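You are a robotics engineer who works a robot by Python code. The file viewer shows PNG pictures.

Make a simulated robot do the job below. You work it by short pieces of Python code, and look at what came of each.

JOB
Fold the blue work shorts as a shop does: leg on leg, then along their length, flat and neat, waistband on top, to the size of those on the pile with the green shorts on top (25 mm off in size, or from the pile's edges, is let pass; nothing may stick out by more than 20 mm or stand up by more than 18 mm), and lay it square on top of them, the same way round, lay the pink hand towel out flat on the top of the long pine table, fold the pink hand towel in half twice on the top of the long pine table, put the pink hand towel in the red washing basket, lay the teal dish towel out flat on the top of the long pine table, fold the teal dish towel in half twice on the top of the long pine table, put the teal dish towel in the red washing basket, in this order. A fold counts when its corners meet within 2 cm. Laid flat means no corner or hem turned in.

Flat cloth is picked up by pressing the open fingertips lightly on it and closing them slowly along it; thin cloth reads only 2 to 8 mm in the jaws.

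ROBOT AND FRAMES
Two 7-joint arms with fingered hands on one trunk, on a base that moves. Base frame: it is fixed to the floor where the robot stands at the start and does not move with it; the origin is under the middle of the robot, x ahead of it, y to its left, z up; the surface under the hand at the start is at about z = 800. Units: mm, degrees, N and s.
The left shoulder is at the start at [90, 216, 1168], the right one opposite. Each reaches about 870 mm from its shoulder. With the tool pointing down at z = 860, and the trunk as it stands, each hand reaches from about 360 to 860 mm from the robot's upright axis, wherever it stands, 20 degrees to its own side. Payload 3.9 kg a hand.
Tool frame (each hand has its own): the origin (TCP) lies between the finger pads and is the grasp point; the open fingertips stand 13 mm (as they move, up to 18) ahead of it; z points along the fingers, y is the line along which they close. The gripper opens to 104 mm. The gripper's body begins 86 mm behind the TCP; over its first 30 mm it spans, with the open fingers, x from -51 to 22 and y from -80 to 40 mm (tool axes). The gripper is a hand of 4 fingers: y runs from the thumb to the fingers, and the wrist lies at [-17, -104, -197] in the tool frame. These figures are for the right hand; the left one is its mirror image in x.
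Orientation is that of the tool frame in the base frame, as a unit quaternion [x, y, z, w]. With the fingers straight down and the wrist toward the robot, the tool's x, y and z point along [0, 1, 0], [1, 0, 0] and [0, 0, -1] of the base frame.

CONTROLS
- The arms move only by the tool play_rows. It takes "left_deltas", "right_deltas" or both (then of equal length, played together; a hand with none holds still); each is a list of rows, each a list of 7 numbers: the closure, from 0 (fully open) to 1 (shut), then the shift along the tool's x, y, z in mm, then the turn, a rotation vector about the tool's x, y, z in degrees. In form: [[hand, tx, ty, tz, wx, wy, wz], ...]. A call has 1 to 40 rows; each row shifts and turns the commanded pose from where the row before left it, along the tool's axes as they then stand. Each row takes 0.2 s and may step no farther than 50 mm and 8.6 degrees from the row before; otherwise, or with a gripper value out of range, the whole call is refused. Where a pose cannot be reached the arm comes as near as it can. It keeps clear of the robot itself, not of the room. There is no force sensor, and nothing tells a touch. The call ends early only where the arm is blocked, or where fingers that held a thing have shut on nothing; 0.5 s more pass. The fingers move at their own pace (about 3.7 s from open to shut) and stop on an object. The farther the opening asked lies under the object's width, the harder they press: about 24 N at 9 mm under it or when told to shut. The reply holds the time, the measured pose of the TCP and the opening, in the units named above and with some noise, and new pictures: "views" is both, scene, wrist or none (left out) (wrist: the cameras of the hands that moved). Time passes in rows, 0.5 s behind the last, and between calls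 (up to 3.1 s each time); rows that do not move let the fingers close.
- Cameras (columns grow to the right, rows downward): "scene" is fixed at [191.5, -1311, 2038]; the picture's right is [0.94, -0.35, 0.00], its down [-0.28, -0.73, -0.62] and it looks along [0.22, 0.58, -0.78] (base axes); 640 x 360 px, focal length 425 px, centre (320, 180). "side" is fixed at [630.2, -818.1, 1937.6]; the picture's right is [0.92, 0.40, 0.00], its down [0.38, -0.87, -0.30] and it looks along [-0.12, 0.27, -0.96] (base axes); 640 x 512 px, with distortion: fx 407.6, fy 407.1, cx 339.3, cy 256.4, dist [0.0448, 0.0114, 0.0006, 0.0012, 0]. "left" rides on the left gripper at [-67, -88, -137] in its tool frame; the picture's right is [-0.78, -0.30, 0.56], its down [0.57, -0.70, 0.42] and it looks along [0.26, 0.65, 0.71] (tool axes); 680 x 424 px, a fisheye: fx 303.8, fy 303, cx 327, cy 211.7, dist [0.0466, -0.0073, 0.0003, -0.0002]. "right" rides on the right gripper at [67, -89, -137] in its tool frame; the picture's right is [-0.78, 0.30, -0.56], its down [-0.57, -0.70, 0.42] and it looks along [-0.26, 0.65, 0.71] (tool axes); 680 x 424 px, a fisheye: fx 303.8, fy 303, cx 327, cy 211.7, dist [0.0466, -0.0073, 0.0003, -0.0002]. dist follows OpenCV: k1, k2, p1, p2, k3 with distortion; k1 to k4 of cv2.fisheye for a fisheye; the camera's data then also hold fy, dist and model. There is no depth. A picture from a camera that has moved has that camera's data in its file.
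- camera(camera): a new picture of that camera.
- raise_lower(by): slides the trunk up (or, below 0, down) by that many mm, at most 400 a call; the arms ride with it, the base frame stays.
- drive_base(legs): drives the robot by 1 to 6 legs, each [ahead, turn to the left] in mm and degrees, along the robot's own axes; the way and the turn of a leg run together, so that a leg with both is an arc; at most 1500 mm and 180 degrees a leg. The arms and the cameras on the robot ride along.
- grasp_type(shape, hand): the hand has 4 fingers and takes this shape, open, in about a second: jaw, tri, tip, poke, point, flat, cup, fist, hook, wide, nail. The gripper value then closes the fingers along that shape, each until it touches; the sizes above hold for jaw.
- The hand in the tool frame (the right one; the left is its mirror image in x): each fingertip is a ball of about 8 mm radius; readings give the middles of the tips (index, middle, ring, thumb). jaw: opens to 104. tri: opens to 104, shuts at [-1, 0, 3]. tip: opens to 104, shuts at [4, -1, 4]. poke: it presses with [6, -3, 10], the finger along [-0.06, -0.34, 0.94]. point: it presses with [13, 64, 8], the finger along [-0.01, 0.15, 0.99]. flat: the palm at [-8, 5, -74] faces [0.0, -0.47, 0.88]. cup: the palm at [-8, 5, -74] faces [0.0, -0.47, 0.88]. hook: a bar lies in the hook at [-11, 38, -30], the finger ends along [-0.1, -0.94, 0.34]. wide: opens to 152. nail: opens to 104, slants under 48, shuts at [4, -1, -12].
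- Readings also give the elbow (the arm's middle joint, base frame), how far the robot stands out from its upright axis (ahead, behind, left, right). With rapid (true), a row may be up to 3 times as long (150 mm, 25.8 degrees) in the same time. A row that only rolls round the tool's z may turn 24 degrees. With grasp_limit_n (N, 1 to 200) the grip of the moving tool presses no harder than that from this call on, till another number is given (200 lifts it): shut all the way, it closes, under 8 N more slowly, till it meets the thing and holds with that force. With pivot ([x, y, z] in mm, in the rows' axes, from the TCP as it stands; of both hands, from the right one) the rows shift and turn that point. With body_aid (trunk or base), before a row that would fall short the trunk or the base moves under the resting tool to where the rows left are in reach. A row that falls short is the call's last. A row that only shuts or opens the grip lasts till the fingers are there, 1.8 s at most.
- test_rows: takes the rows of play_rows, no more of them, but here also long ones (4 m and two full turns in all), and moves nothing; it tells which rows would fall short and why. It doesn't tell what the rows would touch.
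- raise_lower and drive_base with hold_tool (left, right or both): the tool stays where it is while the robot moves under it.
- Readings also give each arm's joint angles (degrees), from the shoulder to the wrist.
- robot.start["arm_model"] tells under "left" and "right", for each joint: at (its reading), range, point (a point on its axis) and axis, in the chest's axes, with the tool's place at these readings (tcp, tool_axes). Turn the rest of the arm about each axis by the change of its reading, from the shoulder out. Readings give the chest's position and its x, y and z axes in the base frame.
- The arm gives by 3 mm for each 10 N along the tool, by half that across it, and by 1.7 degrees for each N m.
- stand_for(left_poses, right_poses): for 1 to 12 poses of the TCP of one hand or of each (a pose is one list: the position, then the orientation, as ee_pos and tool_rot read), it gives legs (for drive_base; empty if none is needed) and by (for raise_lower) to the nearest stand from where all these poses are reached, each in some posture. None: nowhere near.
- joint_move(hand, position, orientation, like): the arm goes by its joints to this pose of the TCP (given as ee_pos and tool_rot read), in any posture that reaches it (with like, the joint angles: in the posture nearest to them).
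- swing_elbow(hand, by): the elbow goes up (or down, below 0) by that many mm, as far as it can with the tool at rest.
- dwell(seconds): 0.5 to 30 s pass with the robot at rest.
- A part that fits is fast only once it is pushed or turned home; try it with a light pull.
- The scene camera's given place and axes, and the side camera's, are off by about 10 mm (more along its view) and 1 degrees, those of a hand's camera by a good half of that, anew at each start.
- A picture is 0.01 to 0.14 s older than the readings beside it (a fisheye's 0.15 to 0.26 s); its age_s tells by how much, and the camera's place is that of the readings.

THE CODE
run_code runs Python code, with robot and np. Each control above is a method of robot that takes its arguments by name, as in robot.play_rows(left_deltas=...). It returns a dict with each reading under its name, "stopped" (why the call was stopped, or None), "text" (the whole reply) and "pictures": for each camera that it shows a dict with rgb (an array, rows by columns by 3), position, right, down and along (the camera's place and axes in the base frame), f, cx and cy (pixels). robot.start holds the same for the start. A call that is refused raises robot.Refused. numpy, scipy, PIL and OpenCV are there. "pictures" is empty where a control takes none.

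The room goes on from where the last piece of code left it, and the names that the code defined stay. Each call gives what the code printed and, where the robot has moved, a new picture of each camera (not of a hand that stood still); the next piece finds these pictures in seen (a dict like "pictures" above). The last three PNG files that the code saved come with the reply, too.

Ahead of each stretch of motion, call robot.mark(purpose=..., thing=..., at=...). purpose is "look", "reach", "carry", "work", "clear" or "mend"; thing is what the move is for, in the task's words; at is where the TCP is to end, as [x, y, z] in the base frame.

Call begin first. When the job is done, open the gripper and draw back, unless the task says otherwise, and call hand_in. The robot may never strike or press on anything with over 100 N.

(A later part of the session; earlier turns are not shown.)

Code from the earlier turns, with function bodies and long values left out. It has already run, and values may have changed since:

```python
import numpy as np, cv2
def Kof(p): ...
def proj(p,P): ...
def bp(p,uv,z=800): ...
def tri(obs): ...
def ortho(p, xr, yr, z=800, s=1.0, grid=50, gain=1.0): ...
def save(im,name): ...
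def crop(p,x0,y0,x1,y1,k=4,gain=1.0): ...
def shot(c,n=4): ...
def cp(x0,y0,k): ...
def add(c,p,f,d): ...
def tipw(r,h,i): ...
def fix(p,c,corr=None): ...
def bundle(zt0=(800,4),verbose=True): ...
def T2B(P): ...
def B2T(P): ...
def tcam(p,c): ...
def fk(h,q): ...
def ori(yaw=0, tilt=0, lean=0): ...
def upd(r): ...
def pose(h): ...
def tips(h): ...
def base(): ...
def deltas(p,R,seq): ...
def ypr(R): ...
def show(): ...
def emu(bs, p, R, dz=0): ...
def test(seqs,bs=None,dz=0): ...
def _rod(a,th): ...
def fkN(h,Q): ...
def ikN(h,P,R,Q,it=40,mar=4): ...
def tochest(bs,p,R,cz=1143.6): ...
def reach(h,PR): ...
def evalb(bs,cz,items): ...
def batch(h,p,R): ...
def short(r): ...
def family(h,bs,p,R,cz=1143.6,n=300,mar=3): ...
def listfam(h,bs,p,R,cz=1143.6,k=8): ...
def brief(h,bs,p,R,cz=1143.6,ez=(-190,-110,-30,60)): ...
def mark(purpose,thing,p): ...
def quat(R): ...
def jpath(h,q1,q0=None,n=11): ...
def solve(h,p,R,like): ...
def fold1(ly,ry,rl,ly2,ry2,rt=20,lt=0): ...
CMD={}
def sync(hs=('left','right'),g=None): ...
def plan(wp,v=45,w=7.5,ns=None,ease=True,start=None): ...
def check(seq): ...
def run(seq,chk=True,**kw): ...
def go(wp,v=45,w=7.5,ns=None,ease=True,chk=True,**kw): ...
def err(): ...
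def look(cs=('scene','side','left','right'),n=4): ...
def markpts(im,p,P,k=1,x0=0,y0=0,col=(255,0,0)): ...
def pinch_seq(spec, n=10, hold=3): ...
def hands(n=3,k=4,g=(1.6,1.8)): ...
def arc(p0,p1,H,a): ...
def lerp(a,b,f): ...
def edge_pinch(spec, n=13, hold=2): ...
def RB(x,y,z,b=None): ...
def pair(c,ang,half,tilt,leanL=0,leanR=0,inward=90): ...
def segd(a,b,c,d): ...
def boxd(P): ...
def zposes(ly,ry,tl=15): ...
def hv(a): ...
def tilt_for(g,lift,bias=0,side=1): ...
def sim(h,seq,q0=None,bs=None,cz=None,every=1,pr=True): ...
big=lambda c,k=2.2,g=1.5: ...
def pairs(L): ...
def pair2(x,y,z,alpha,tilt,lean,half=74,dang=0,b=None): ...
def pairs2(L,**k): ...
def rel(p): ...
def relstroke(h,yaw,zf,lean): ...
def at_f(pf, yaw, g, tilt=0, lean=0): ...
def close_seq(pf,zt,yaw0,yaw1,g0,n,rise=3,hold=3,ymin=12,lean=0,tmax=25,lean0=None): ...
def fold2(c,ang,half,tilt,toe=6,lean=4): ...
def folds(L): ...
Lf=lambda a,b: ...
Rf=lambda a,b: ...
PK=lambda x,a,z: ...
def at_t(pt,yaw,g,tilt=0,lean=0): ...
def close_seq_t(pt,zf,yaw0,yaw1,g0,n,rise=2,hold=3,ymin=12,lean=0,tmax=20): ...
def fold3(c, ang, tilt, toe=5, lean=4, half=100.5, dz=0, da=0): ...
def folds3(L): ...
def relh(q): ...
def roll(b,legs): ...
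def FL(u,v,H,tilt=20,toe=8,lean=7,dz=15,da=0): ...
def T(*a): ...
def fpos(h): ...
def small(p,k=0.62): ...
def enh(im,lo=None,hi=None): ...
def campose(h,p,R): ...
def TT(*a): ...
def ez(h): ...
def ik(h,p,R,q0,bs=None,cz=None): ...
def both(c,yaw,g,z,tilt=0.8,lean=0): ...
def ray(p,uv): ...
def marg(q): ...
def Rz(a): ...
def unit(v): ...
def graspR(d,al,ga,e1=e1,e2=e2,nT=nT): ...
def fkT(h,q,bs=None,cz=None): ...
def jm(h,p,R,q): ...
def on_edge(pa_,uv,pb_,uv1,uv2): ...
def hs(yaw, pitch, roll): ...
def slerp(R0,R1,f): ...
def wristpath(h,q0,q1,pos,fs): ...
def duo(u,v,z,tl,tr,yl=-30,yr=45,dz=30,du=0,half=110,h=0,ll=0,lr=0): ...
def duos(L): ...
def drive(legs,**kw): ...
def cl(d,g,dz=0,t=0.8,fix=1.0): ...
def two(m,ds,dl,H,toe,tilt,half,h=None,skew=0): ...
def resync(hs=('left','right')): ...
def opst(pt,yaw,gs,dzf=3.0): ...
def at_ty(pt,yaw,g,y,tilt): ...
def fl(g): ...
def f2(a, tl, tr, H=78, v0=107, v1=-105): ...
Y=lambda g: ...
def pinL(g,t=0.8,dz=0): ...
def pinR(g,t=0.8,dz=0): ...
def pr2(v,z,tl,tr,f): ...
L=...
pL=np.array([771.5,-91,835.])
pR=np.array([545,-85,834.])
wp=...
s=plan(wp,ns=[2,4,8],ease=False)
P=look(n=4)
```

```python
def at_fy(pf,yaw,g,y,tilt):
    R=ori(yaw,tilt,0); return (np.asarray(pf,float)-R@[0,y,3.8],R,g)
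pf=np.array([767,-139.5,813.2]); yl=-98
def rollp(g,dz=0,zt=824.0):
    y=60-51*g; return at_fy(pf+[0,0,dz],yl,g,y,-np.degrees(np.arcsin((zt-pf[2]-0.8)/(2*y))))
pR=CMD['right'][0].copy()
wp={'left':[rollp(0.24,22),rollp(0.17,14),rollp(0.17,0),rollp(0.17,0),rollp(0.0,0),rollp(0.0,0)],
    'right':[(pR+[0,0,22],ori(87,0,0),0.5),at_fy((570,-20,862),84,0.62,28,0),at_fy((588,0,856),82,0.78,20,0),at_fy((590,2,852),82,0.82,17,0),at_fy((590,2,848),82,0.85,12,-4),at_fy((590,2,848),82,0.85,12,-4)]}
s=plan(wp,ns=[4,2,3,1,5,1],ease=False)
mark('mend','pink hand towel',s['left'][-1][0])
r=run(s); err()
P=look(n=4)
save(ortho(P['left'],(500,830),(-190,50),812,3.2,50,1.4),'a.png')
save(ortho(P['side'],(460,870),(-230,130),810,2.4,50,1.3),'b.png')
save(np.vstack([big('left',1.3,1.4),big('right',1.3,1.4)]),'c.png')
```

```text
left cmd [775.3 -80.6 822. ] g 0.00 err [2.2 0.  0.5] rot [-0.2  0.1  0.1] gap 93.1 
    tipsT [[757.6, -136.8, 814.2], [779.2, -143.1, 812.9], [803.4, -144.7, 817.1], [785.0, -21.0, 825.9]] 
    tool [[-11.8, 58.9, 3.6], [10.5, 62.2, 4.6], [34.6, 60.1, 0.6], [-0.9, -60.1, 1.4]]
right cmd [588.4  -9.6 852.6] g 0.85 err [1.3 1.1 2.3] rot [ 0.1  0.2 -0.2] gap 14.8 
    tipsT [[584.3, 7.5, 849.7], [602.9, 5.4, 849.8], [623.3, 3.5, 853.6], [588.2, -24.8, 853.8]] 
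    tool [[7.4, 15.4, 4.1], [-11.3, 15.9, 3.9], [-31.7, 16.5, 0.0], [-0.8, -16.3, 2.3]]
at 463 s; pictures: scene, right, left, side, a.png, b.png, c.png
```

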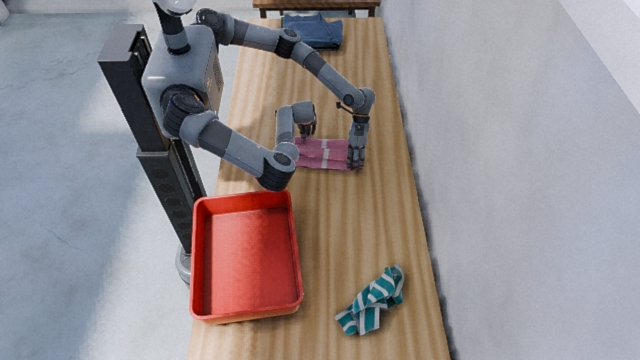

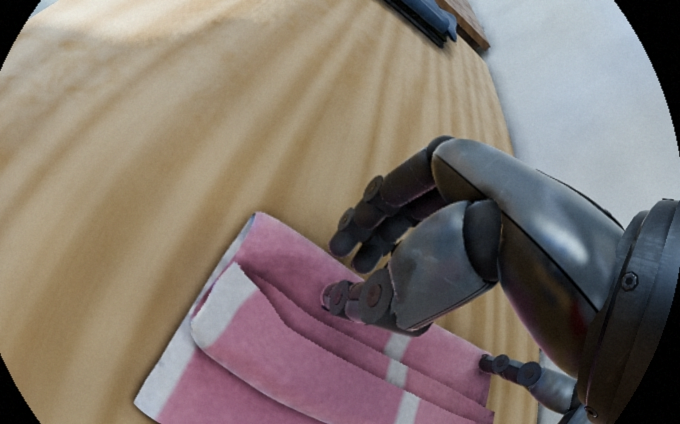

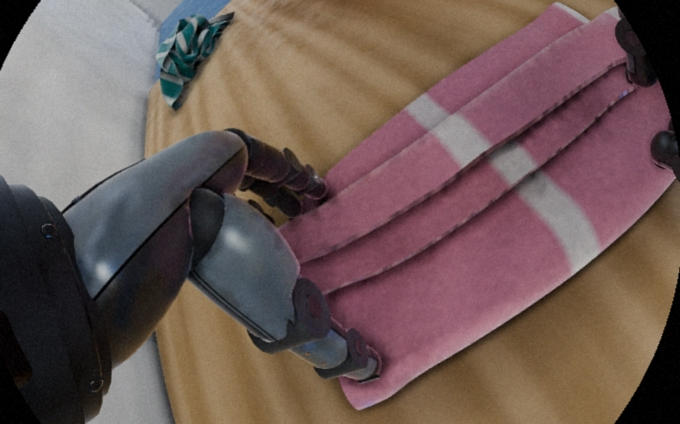

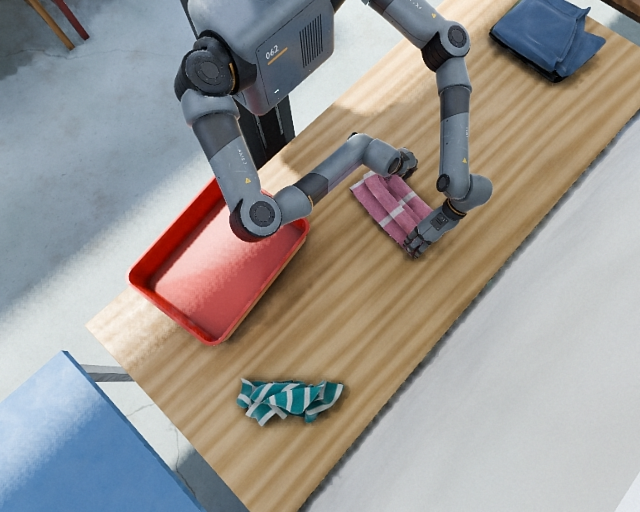

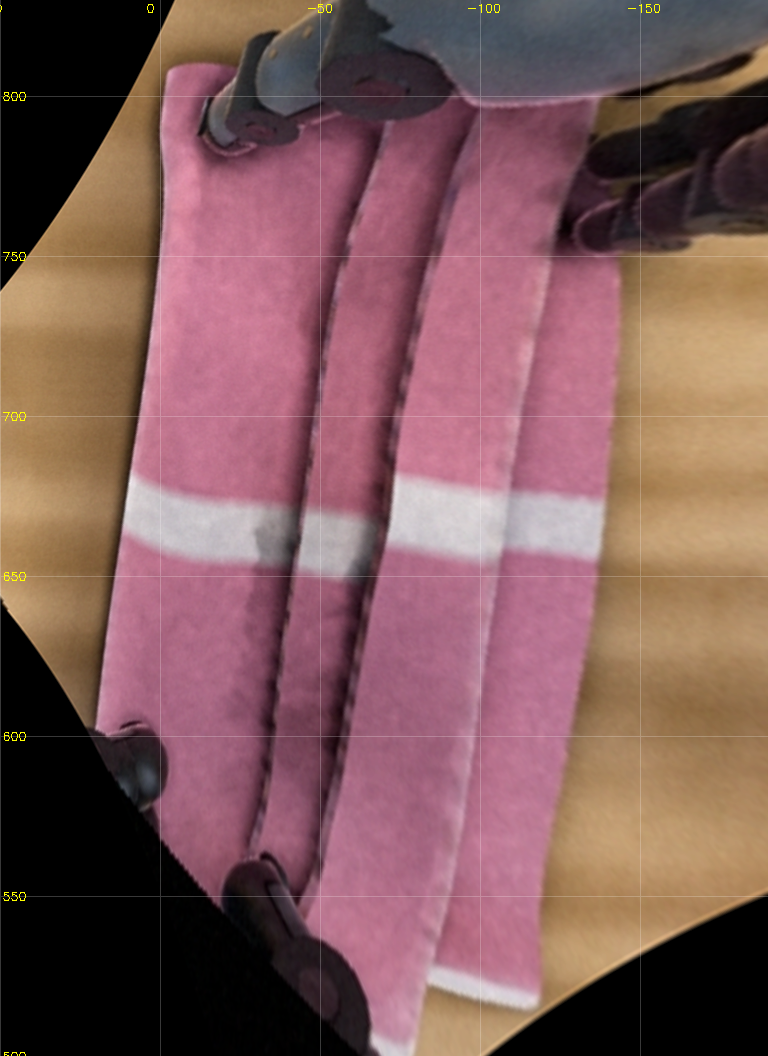

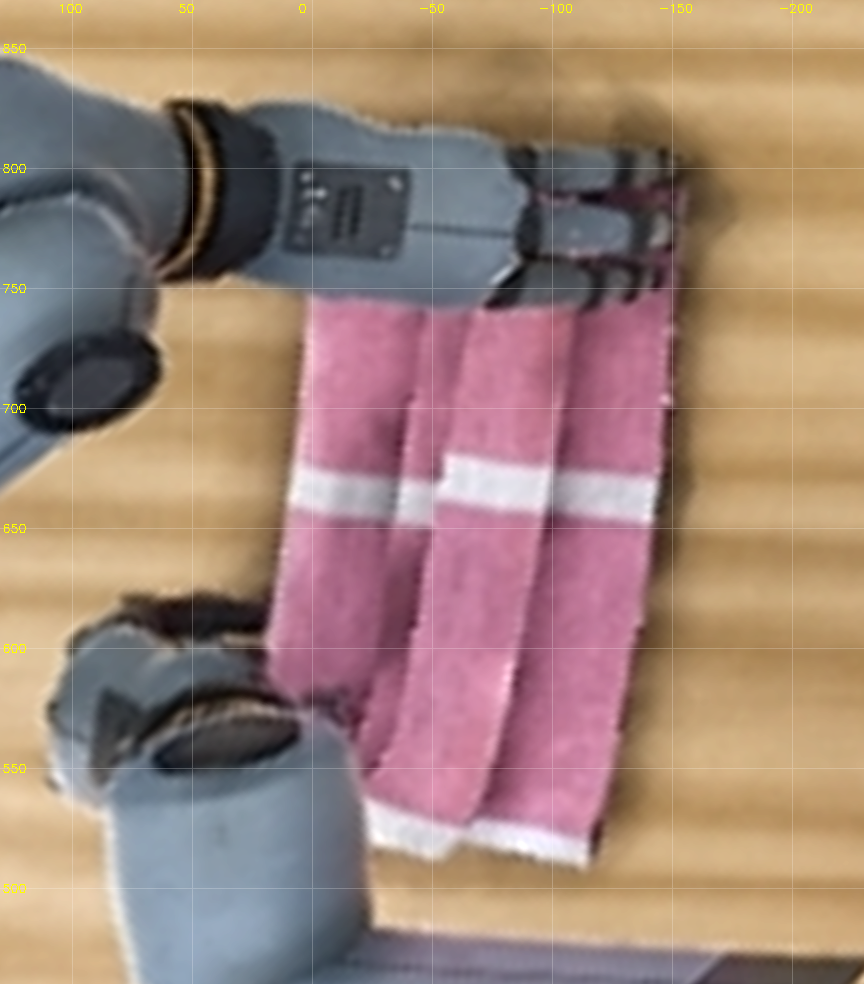

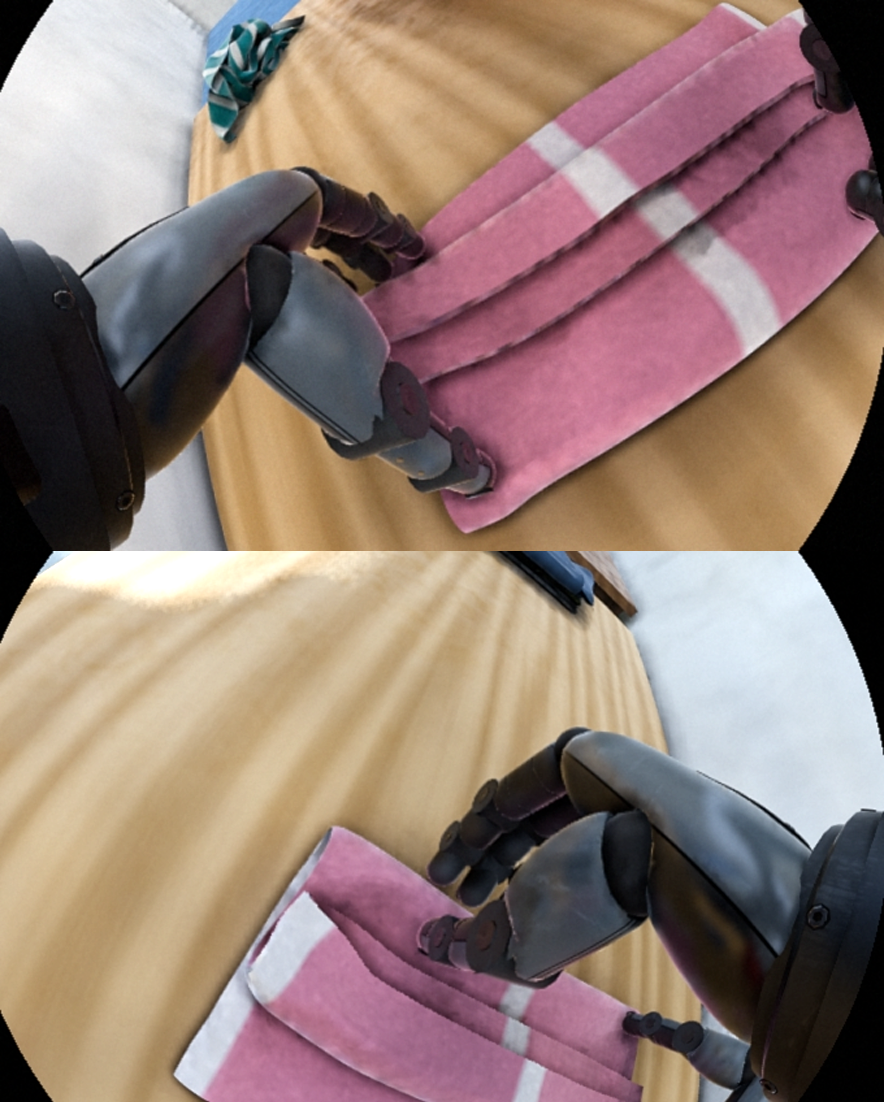

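```python
ptl=np.array([782.5,-22,819.6]); yl=-98
pfr=np.array([592,2,820.4]); yr=82
def TL(g,dzf,y=None,dz=0):
    y=(60-51*g) if y is None else y
    return at_ty(ptl+[0,0,dz],yl,g,y,np.degrees(np.arcsin(min(0.5,(dzf+0.8)/(2*y)))))
def TR(g,dzt,y=None,dz=0):
    y=(60-51*g) if y is None else y
    return at_fy(pfr+[0,0,dz],yr,g,y,-np.degrees(np.arcsin(min(0.5,(dzt-0.8)/(2*y)))))
wp={'left':[TL(0.02,14,dz=3),TL(0.1,30,dz=2),TL(0.5,30,dz=1),TL(0.72,21,dz=0.5),TL(0.86,12,y=15),TL(0.86,4,y=15)],
    'right':[TR(0.9,3,dz=26),TR(0.9,3,dz=24),TR(0.9,3,dz=18),TR(0.9,3,dz=10),TR(0.9,4,dz=3),TR(0.9,4)]}
s=plan(wp,ns=[2,2,7,4,3,3],ease=False)
mark('work','pink hand towel',s['left'][-1][0])
r=run(s); err()
P=look(n=4)
save(ortho(P['left'],(500,830),(-190,50),815,3.2,50,1.4),'a.png')
save(np.vstack([big('left',1.3,1.4),big('right',1.3,1.4)]),'c.png')
```

```text
left cmd [780.5 -36.2 825. ] g 0.86 err [2.5 0.1 0.8] rot [ 0.1 -0.   0.2] gap 12.2 
    tipsT [[773.0, -49.9, 825.3], [792.1, -52.7, 823.9], [811.7, -54.8, 827.9], [784.9, -21.8, 820.4]] 
    tool [[-7.9, 14.8, 2.9], [11.4, 14.6, 4.3], [31.1, 14.5, 0.2], [-0.1, -15.1, 3.1]]
right cmd [590.1 -11.4 825.8] g 0.90 err [1.2 1.8 3.3] rot [ 0.1  0.  -0.2] gap 10.7 
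    tipsT [[584.5, 3.5, 823.9], [603.6, 1.7, 824.5], [624.1, -0.6, 827.0], [589.4, -23.8, 828.0]] 
    tool [[8.6, 12.6, 3.8], [-10.6, 13.4, 3.1], [-31.2, 13.6, 0.5], [0.0, -14.1, 2.7]]
at 469 s; pictures: scene, right, left, side, a.png, c.png
```

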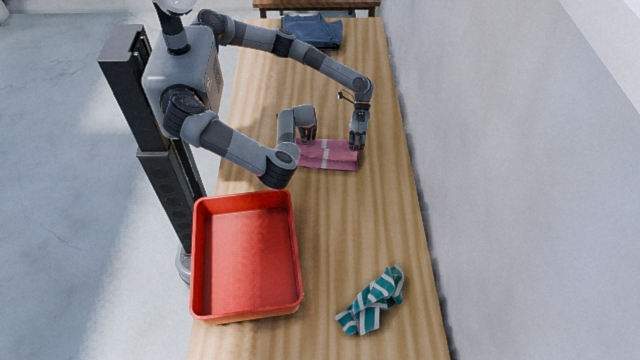

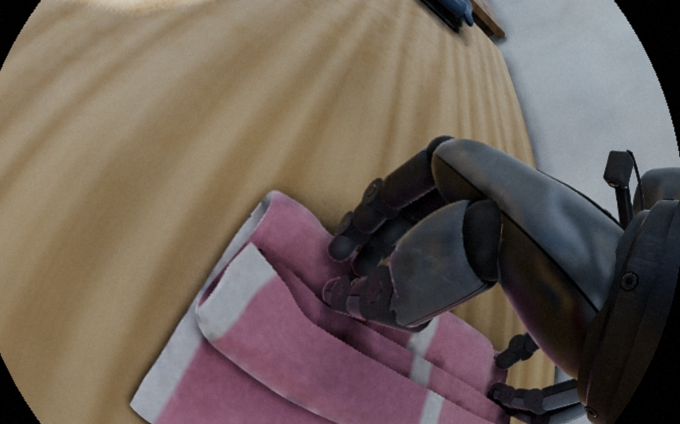

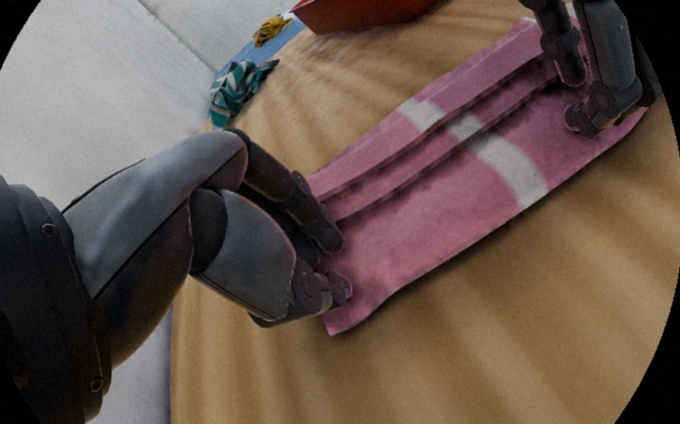

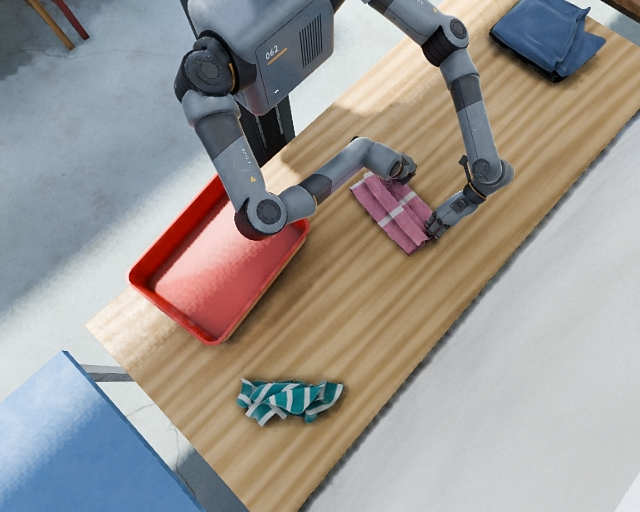

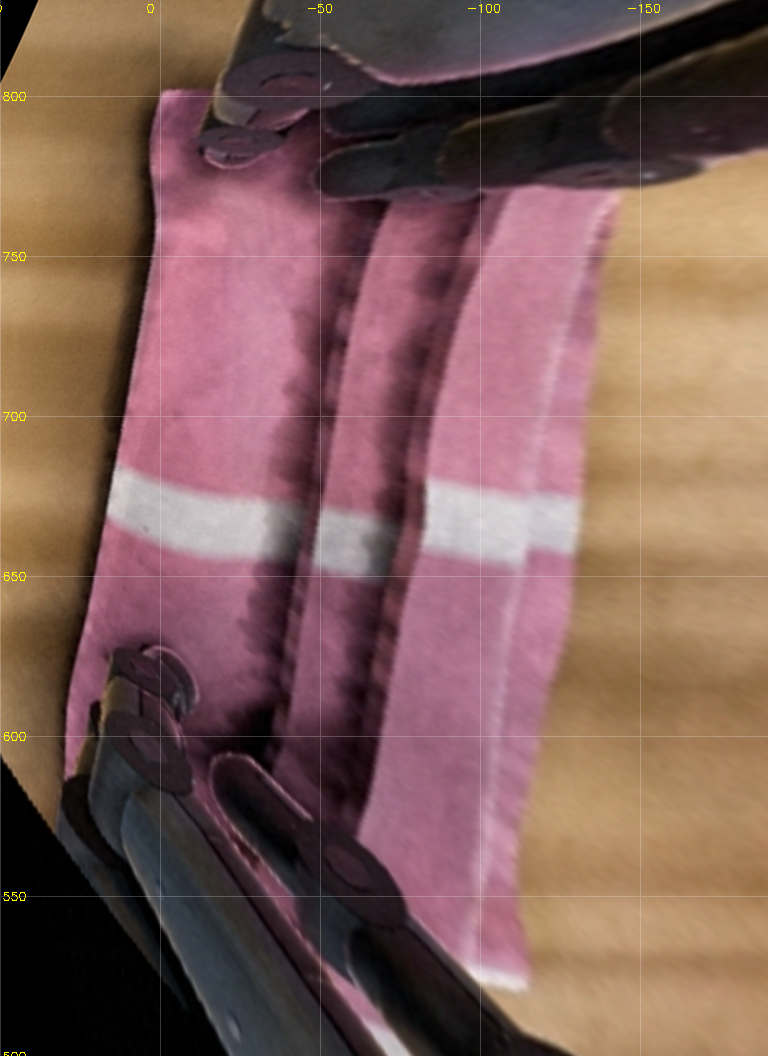

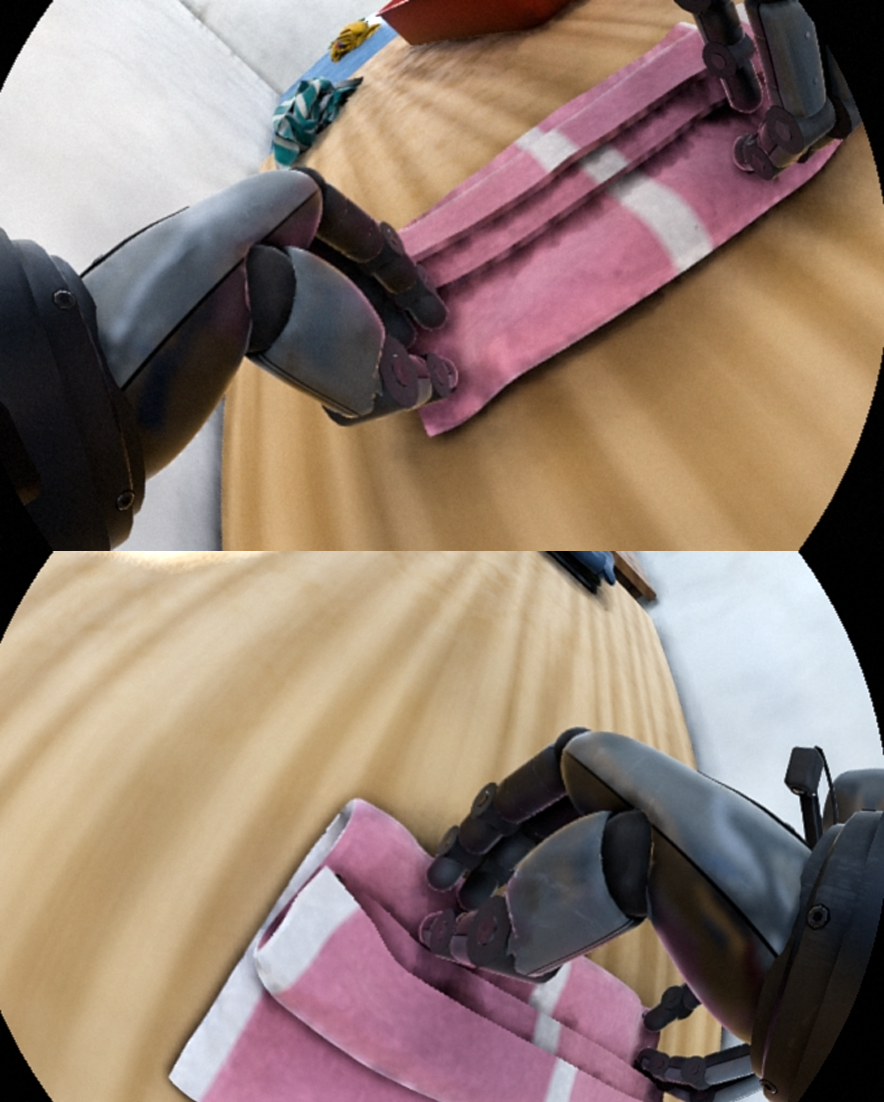

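```python
gs=np.linspace(0.82,0.08,17)
ptl[2]=819.2
s={'left':[TL(g,3.2) for g in gs],'right':[TR(g,3.0) for g in gs]}
mark('work','pink hand towel',s['left'][-1][0])
r=run(s); err()
P=look(n=4)
save(ortho(P['left'],(500,830),(-190,50),812,3.2,50,1.4),'a.png')
save(ortho(P['side'],(460,870),(-230,130),810,2.4,50,1.3),'b.png')
save(np.vstack([big('left',1.3,1.4),big('right',1.3,1.4)]),'c.png')
```

```text
left cmd [774.7 -77.2 824.2] g 0.08 err [ 2.  -0.2  0.7] rot [-0.   0.2  0. ] gap 94.8 
    tipsT [[756.4, -130.6, 823.4], [779.0, -134.6, 823.1], [803.9, -136.9, 826.3], [784.6, -21.8, 820.9]] 
    tool [[-12.7, 55.4, 3.5], [10.2, 56.1, 3.9], [35.2, 55.1, 0.7], [0.0, -56.3, 2.0]]
right cmd [584.2 -53.3 825.3] g 0.08 err [1.3 0.1 1.8] rot [ 0.  -0.1 -0.1] gap 90.8 
    tipsT [[581.0, 1.9, 821.4], [604.2, -0.6, 822.1], [627.1, -2.2, 826.1], [577.1, -111.9, 826.7]] 
    tool [[12.1, 54.0, 4.6], [-11.2, 54.8, 3.9], [-34.1, 56.2, -0.1], [0.3, -59.3, 1.6]]
at 473 s; pictures: scene, right, left, side, a.png, b.png, c.png
```

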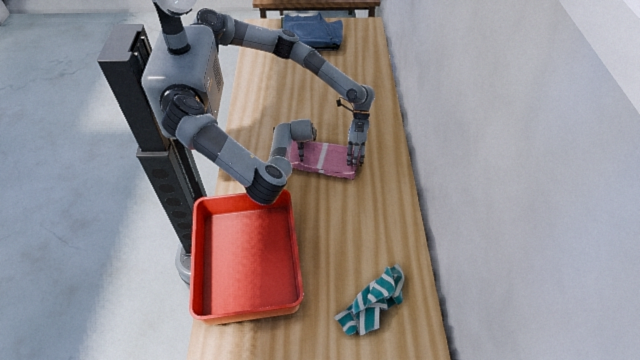

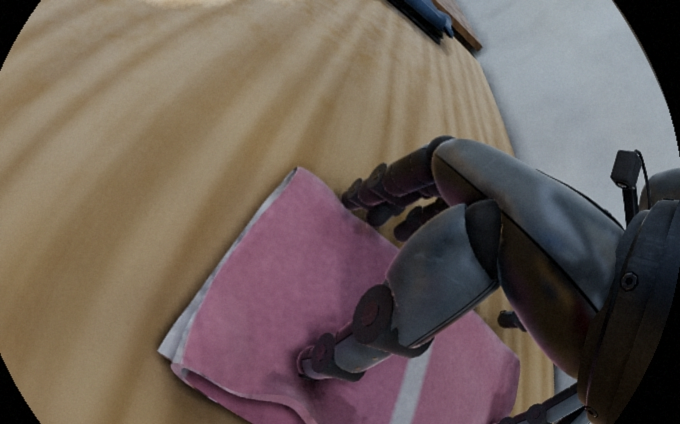

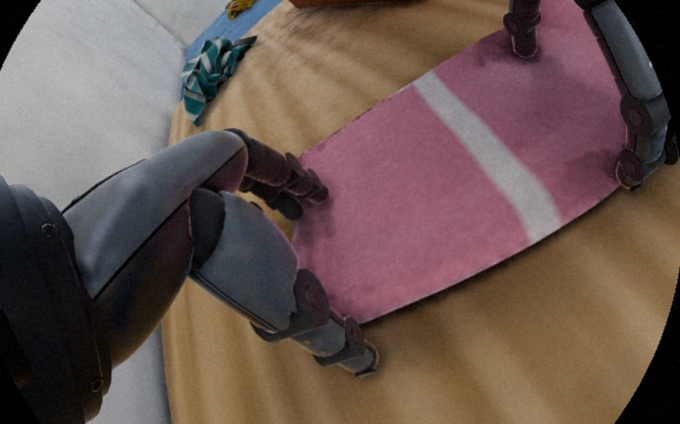

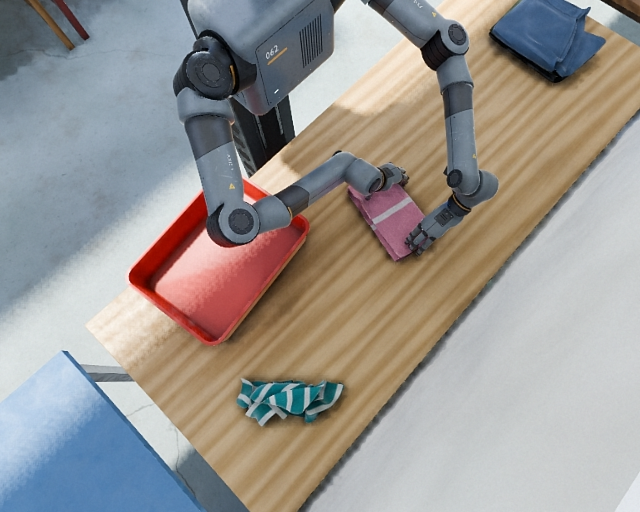

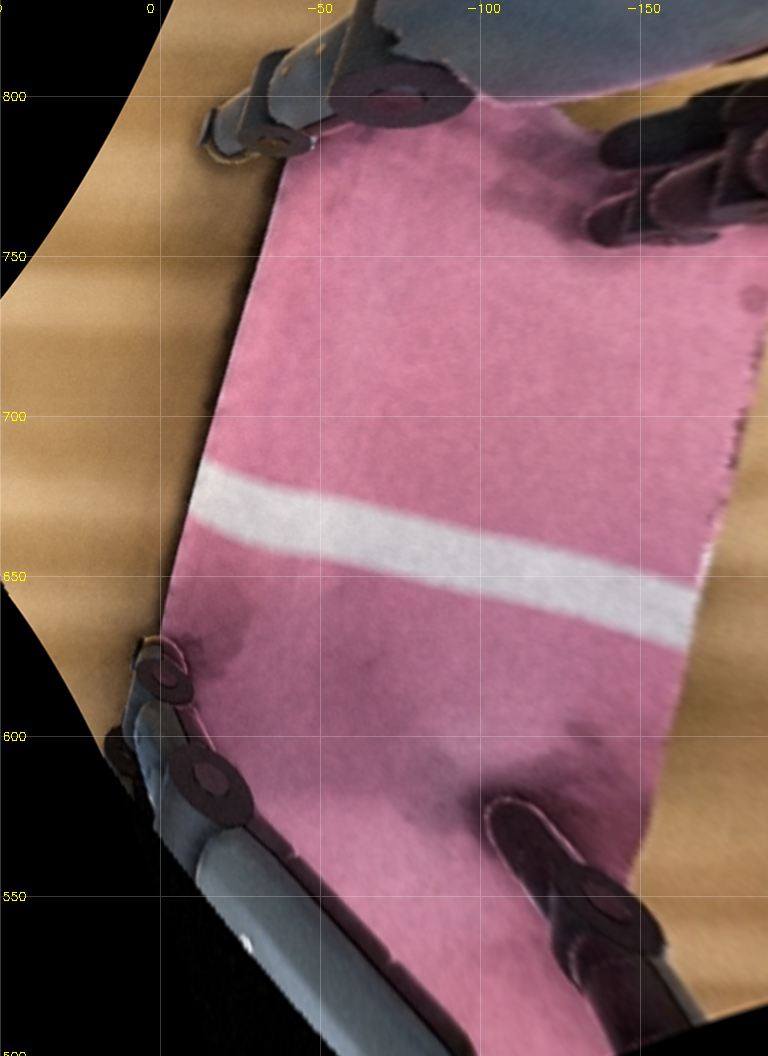

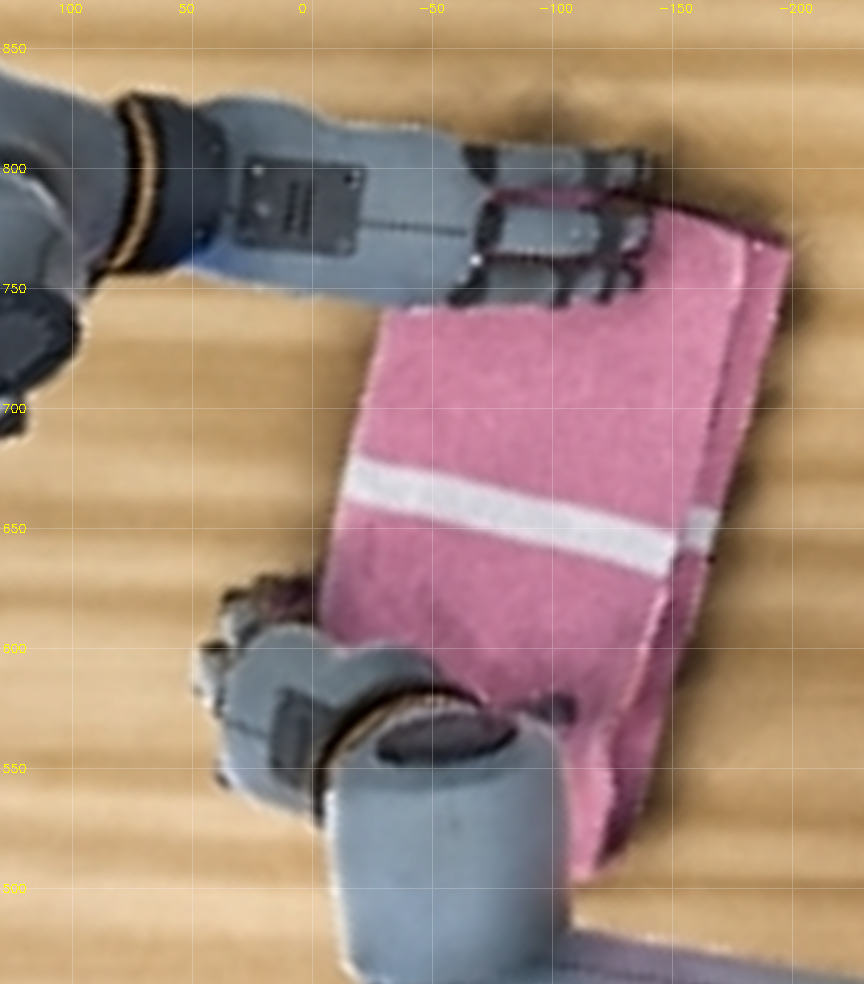

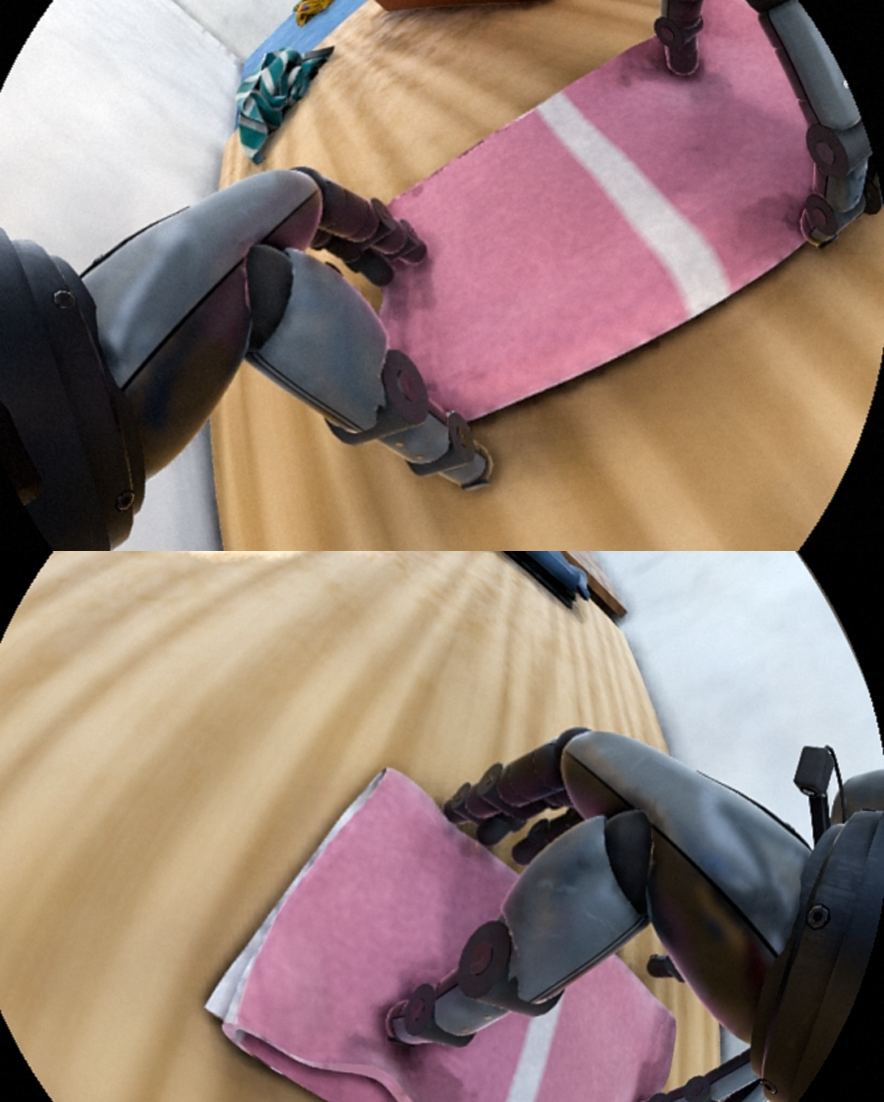

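```python
pL=CMD['left'][0].copy(); pR=CMD['right'][0].copy()
wp={'left':[(pL+[0,0,18],CMD['left'][1],0.1),(np.array([785,-110,905.]),ori(-90,-8,0),0.3)],
    'right':[(pR+[0,0,18],CMD['right'][1],0.1),(np.array([545,-85,905.]),ori(70,0,0),0.3)]}
s=plan(wp,ns=[2,4],ease=False)
mark('clear','pink hand towel',s['left'][-1][0])
r=run(s); err()
P=look(n=6)
save(ortho(P['left'],(480,830),(-230,30),812,3.0,50,1.4),'a.png')
save(np.hstack([ortho(P['side'],(460,850),(-230,30),810,2.4,50,1.3),ortho(P['scene'],(460,850),(-230,30),810,2.4,50,1.3)]),'b.png')
save(np.vstack([big('left',1.3,1.4),big('right',1.3,1.4)]),'c.png')
```

```text
left cmd [ 785. -110.  905.] g 0.30 err [ 3.   0.1 -0.1] rot [ 0.  -0.1 -0.1] gap 71.3 
    tipsT [[777.7, -151.1, 894.7], [799.6, -152.5, 894.3], [820.9, -154.1, 897.3], [788.0, -67.1, 907.3]] 
    tool [[-10.3, 42.2, 4.4], [11.6, 43.7, 4.5], [32.9, 44.9, 1.3], [0.1, -42.7, 3.6]]
right cmd [545. -85. 905.] g 0.30 err [2.1 1.2 2. ] rot [ 0.1 -0.  -0.3] gap 73.4 
    tipsT [[550.9, -40.5, 902.1], [571.9, -45.9, 902.6], [592.7, -51.9, 907.1], [532.7, -123.7, 903.6]] 
    tool [[11.0, 42.0, 4.8], [-10.6, 44.0, 4.3], [-32.2, 45.3, -0.2], [0.2, -42.5, 3.5]]
at 475 s; pictures: scene, right, left, side, a.png, b.png, c.png
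```

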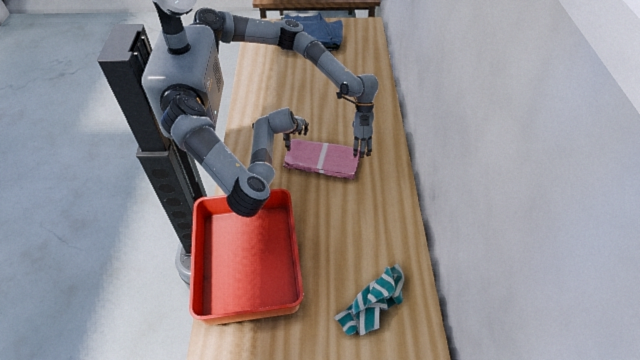

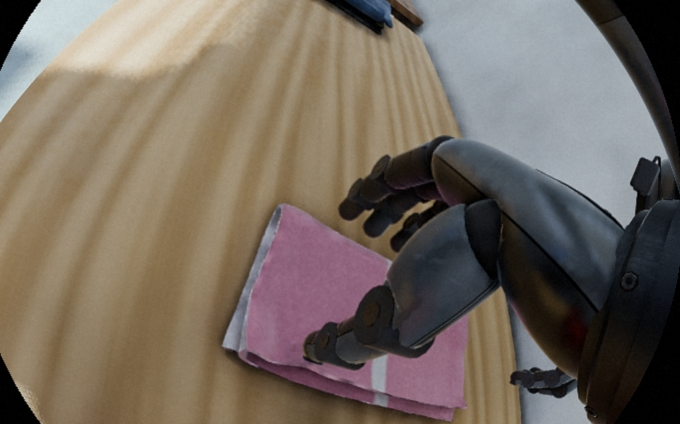

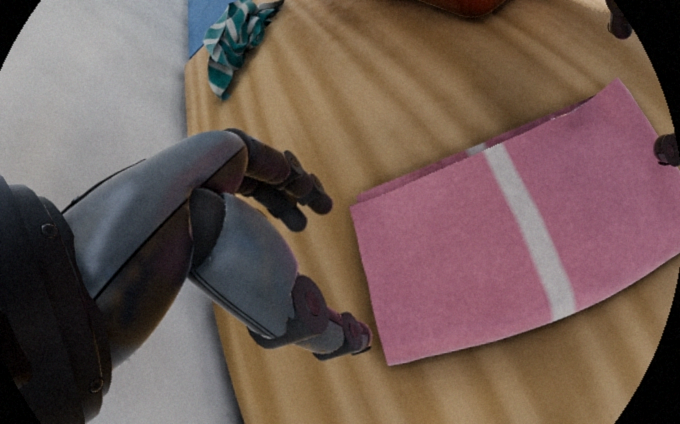

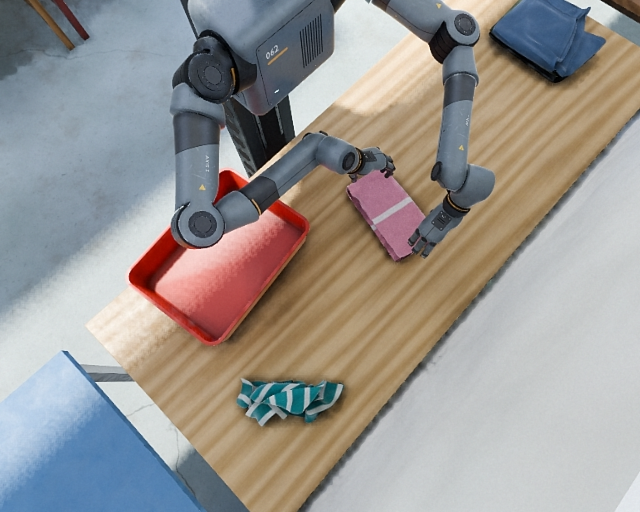

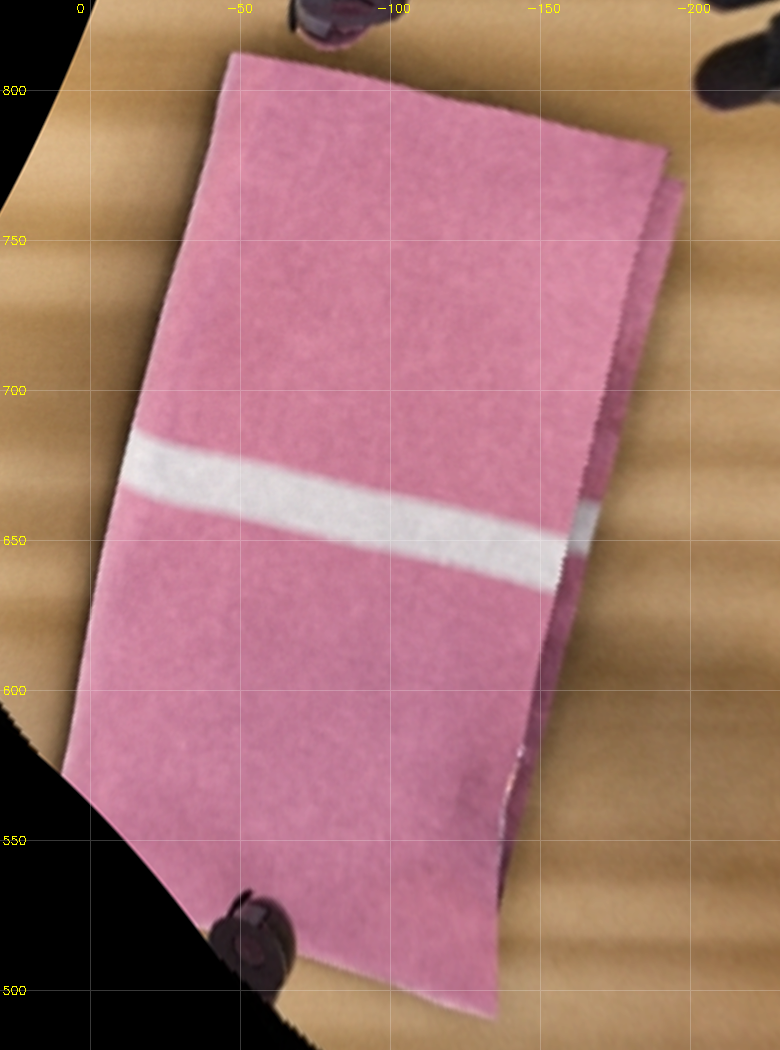

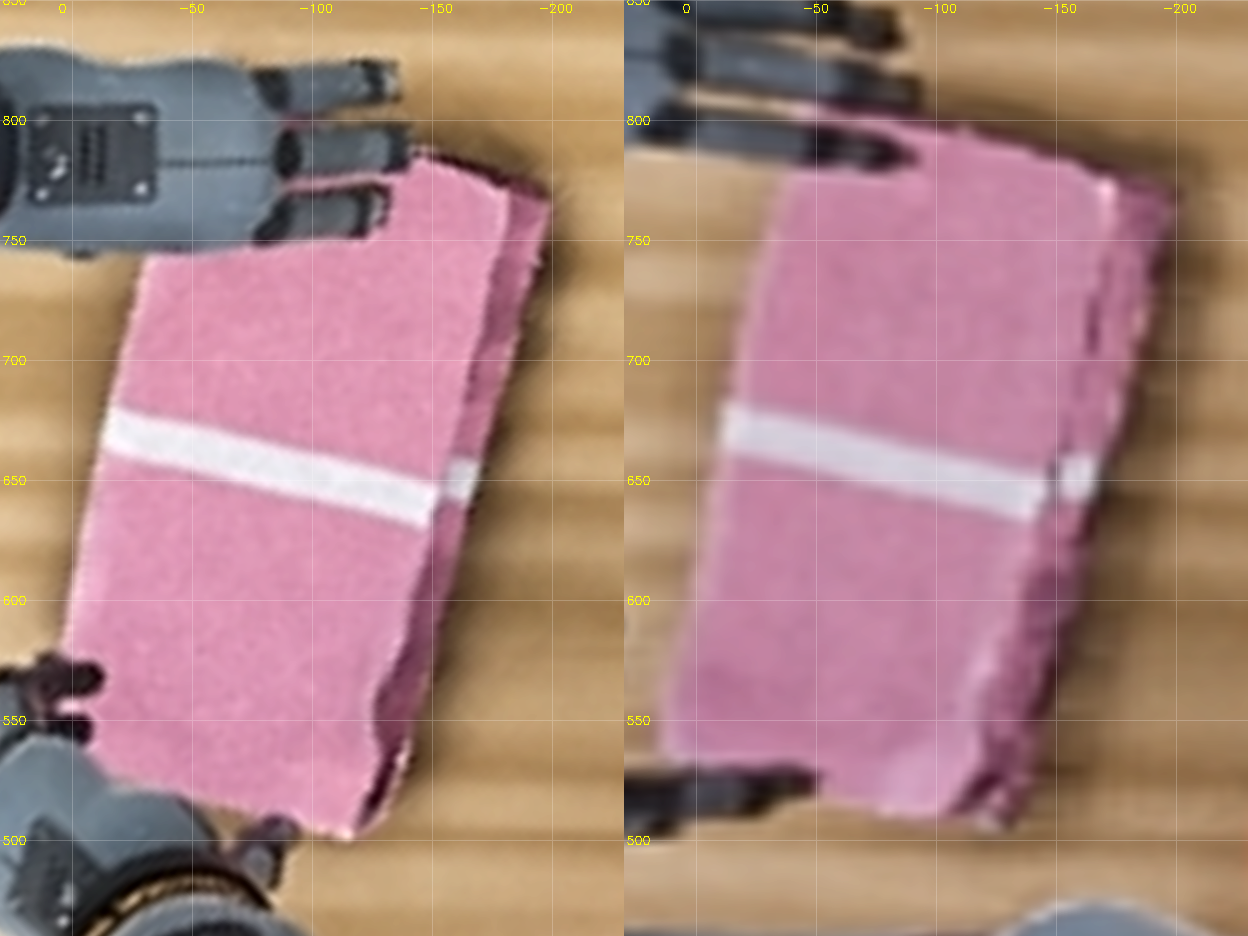

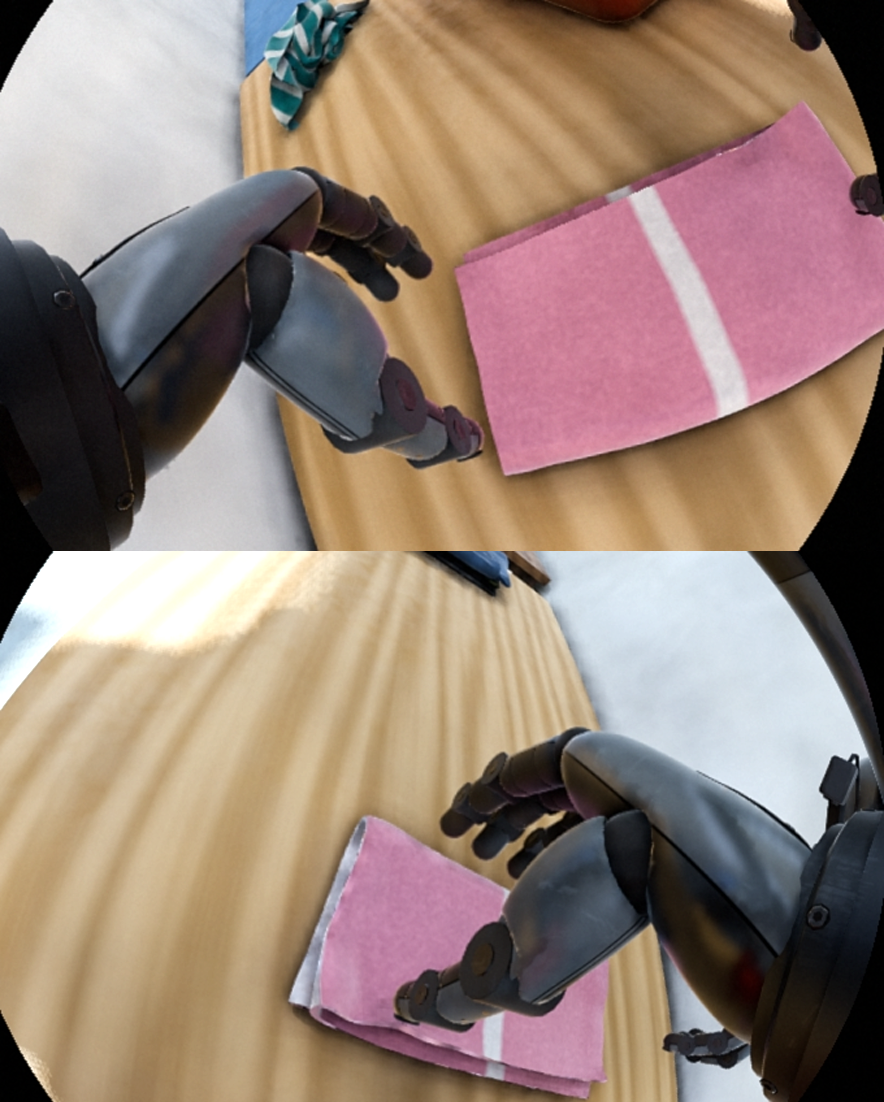

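```python
P=look(n=10)
save(np.hstack([crop(P['right'],430,385,480,424,13,1.5),crop(P['left'],335,178,385,217,13,1.5)]),'a.png')
save(np.hstack([crop(P['side'],384,244,414,270,22,1.3),crop(P['scene'],340,162,370,188,22,1.3)]),'b.png')
save(np.hstack([crop(P['right'],210,310,290,380,9,1.5),crop(P['side'],338,170,368,205,18,1.3)]),'c.png')
```

```text
at 475 s; pictures: a.png, b.png, c.png
```

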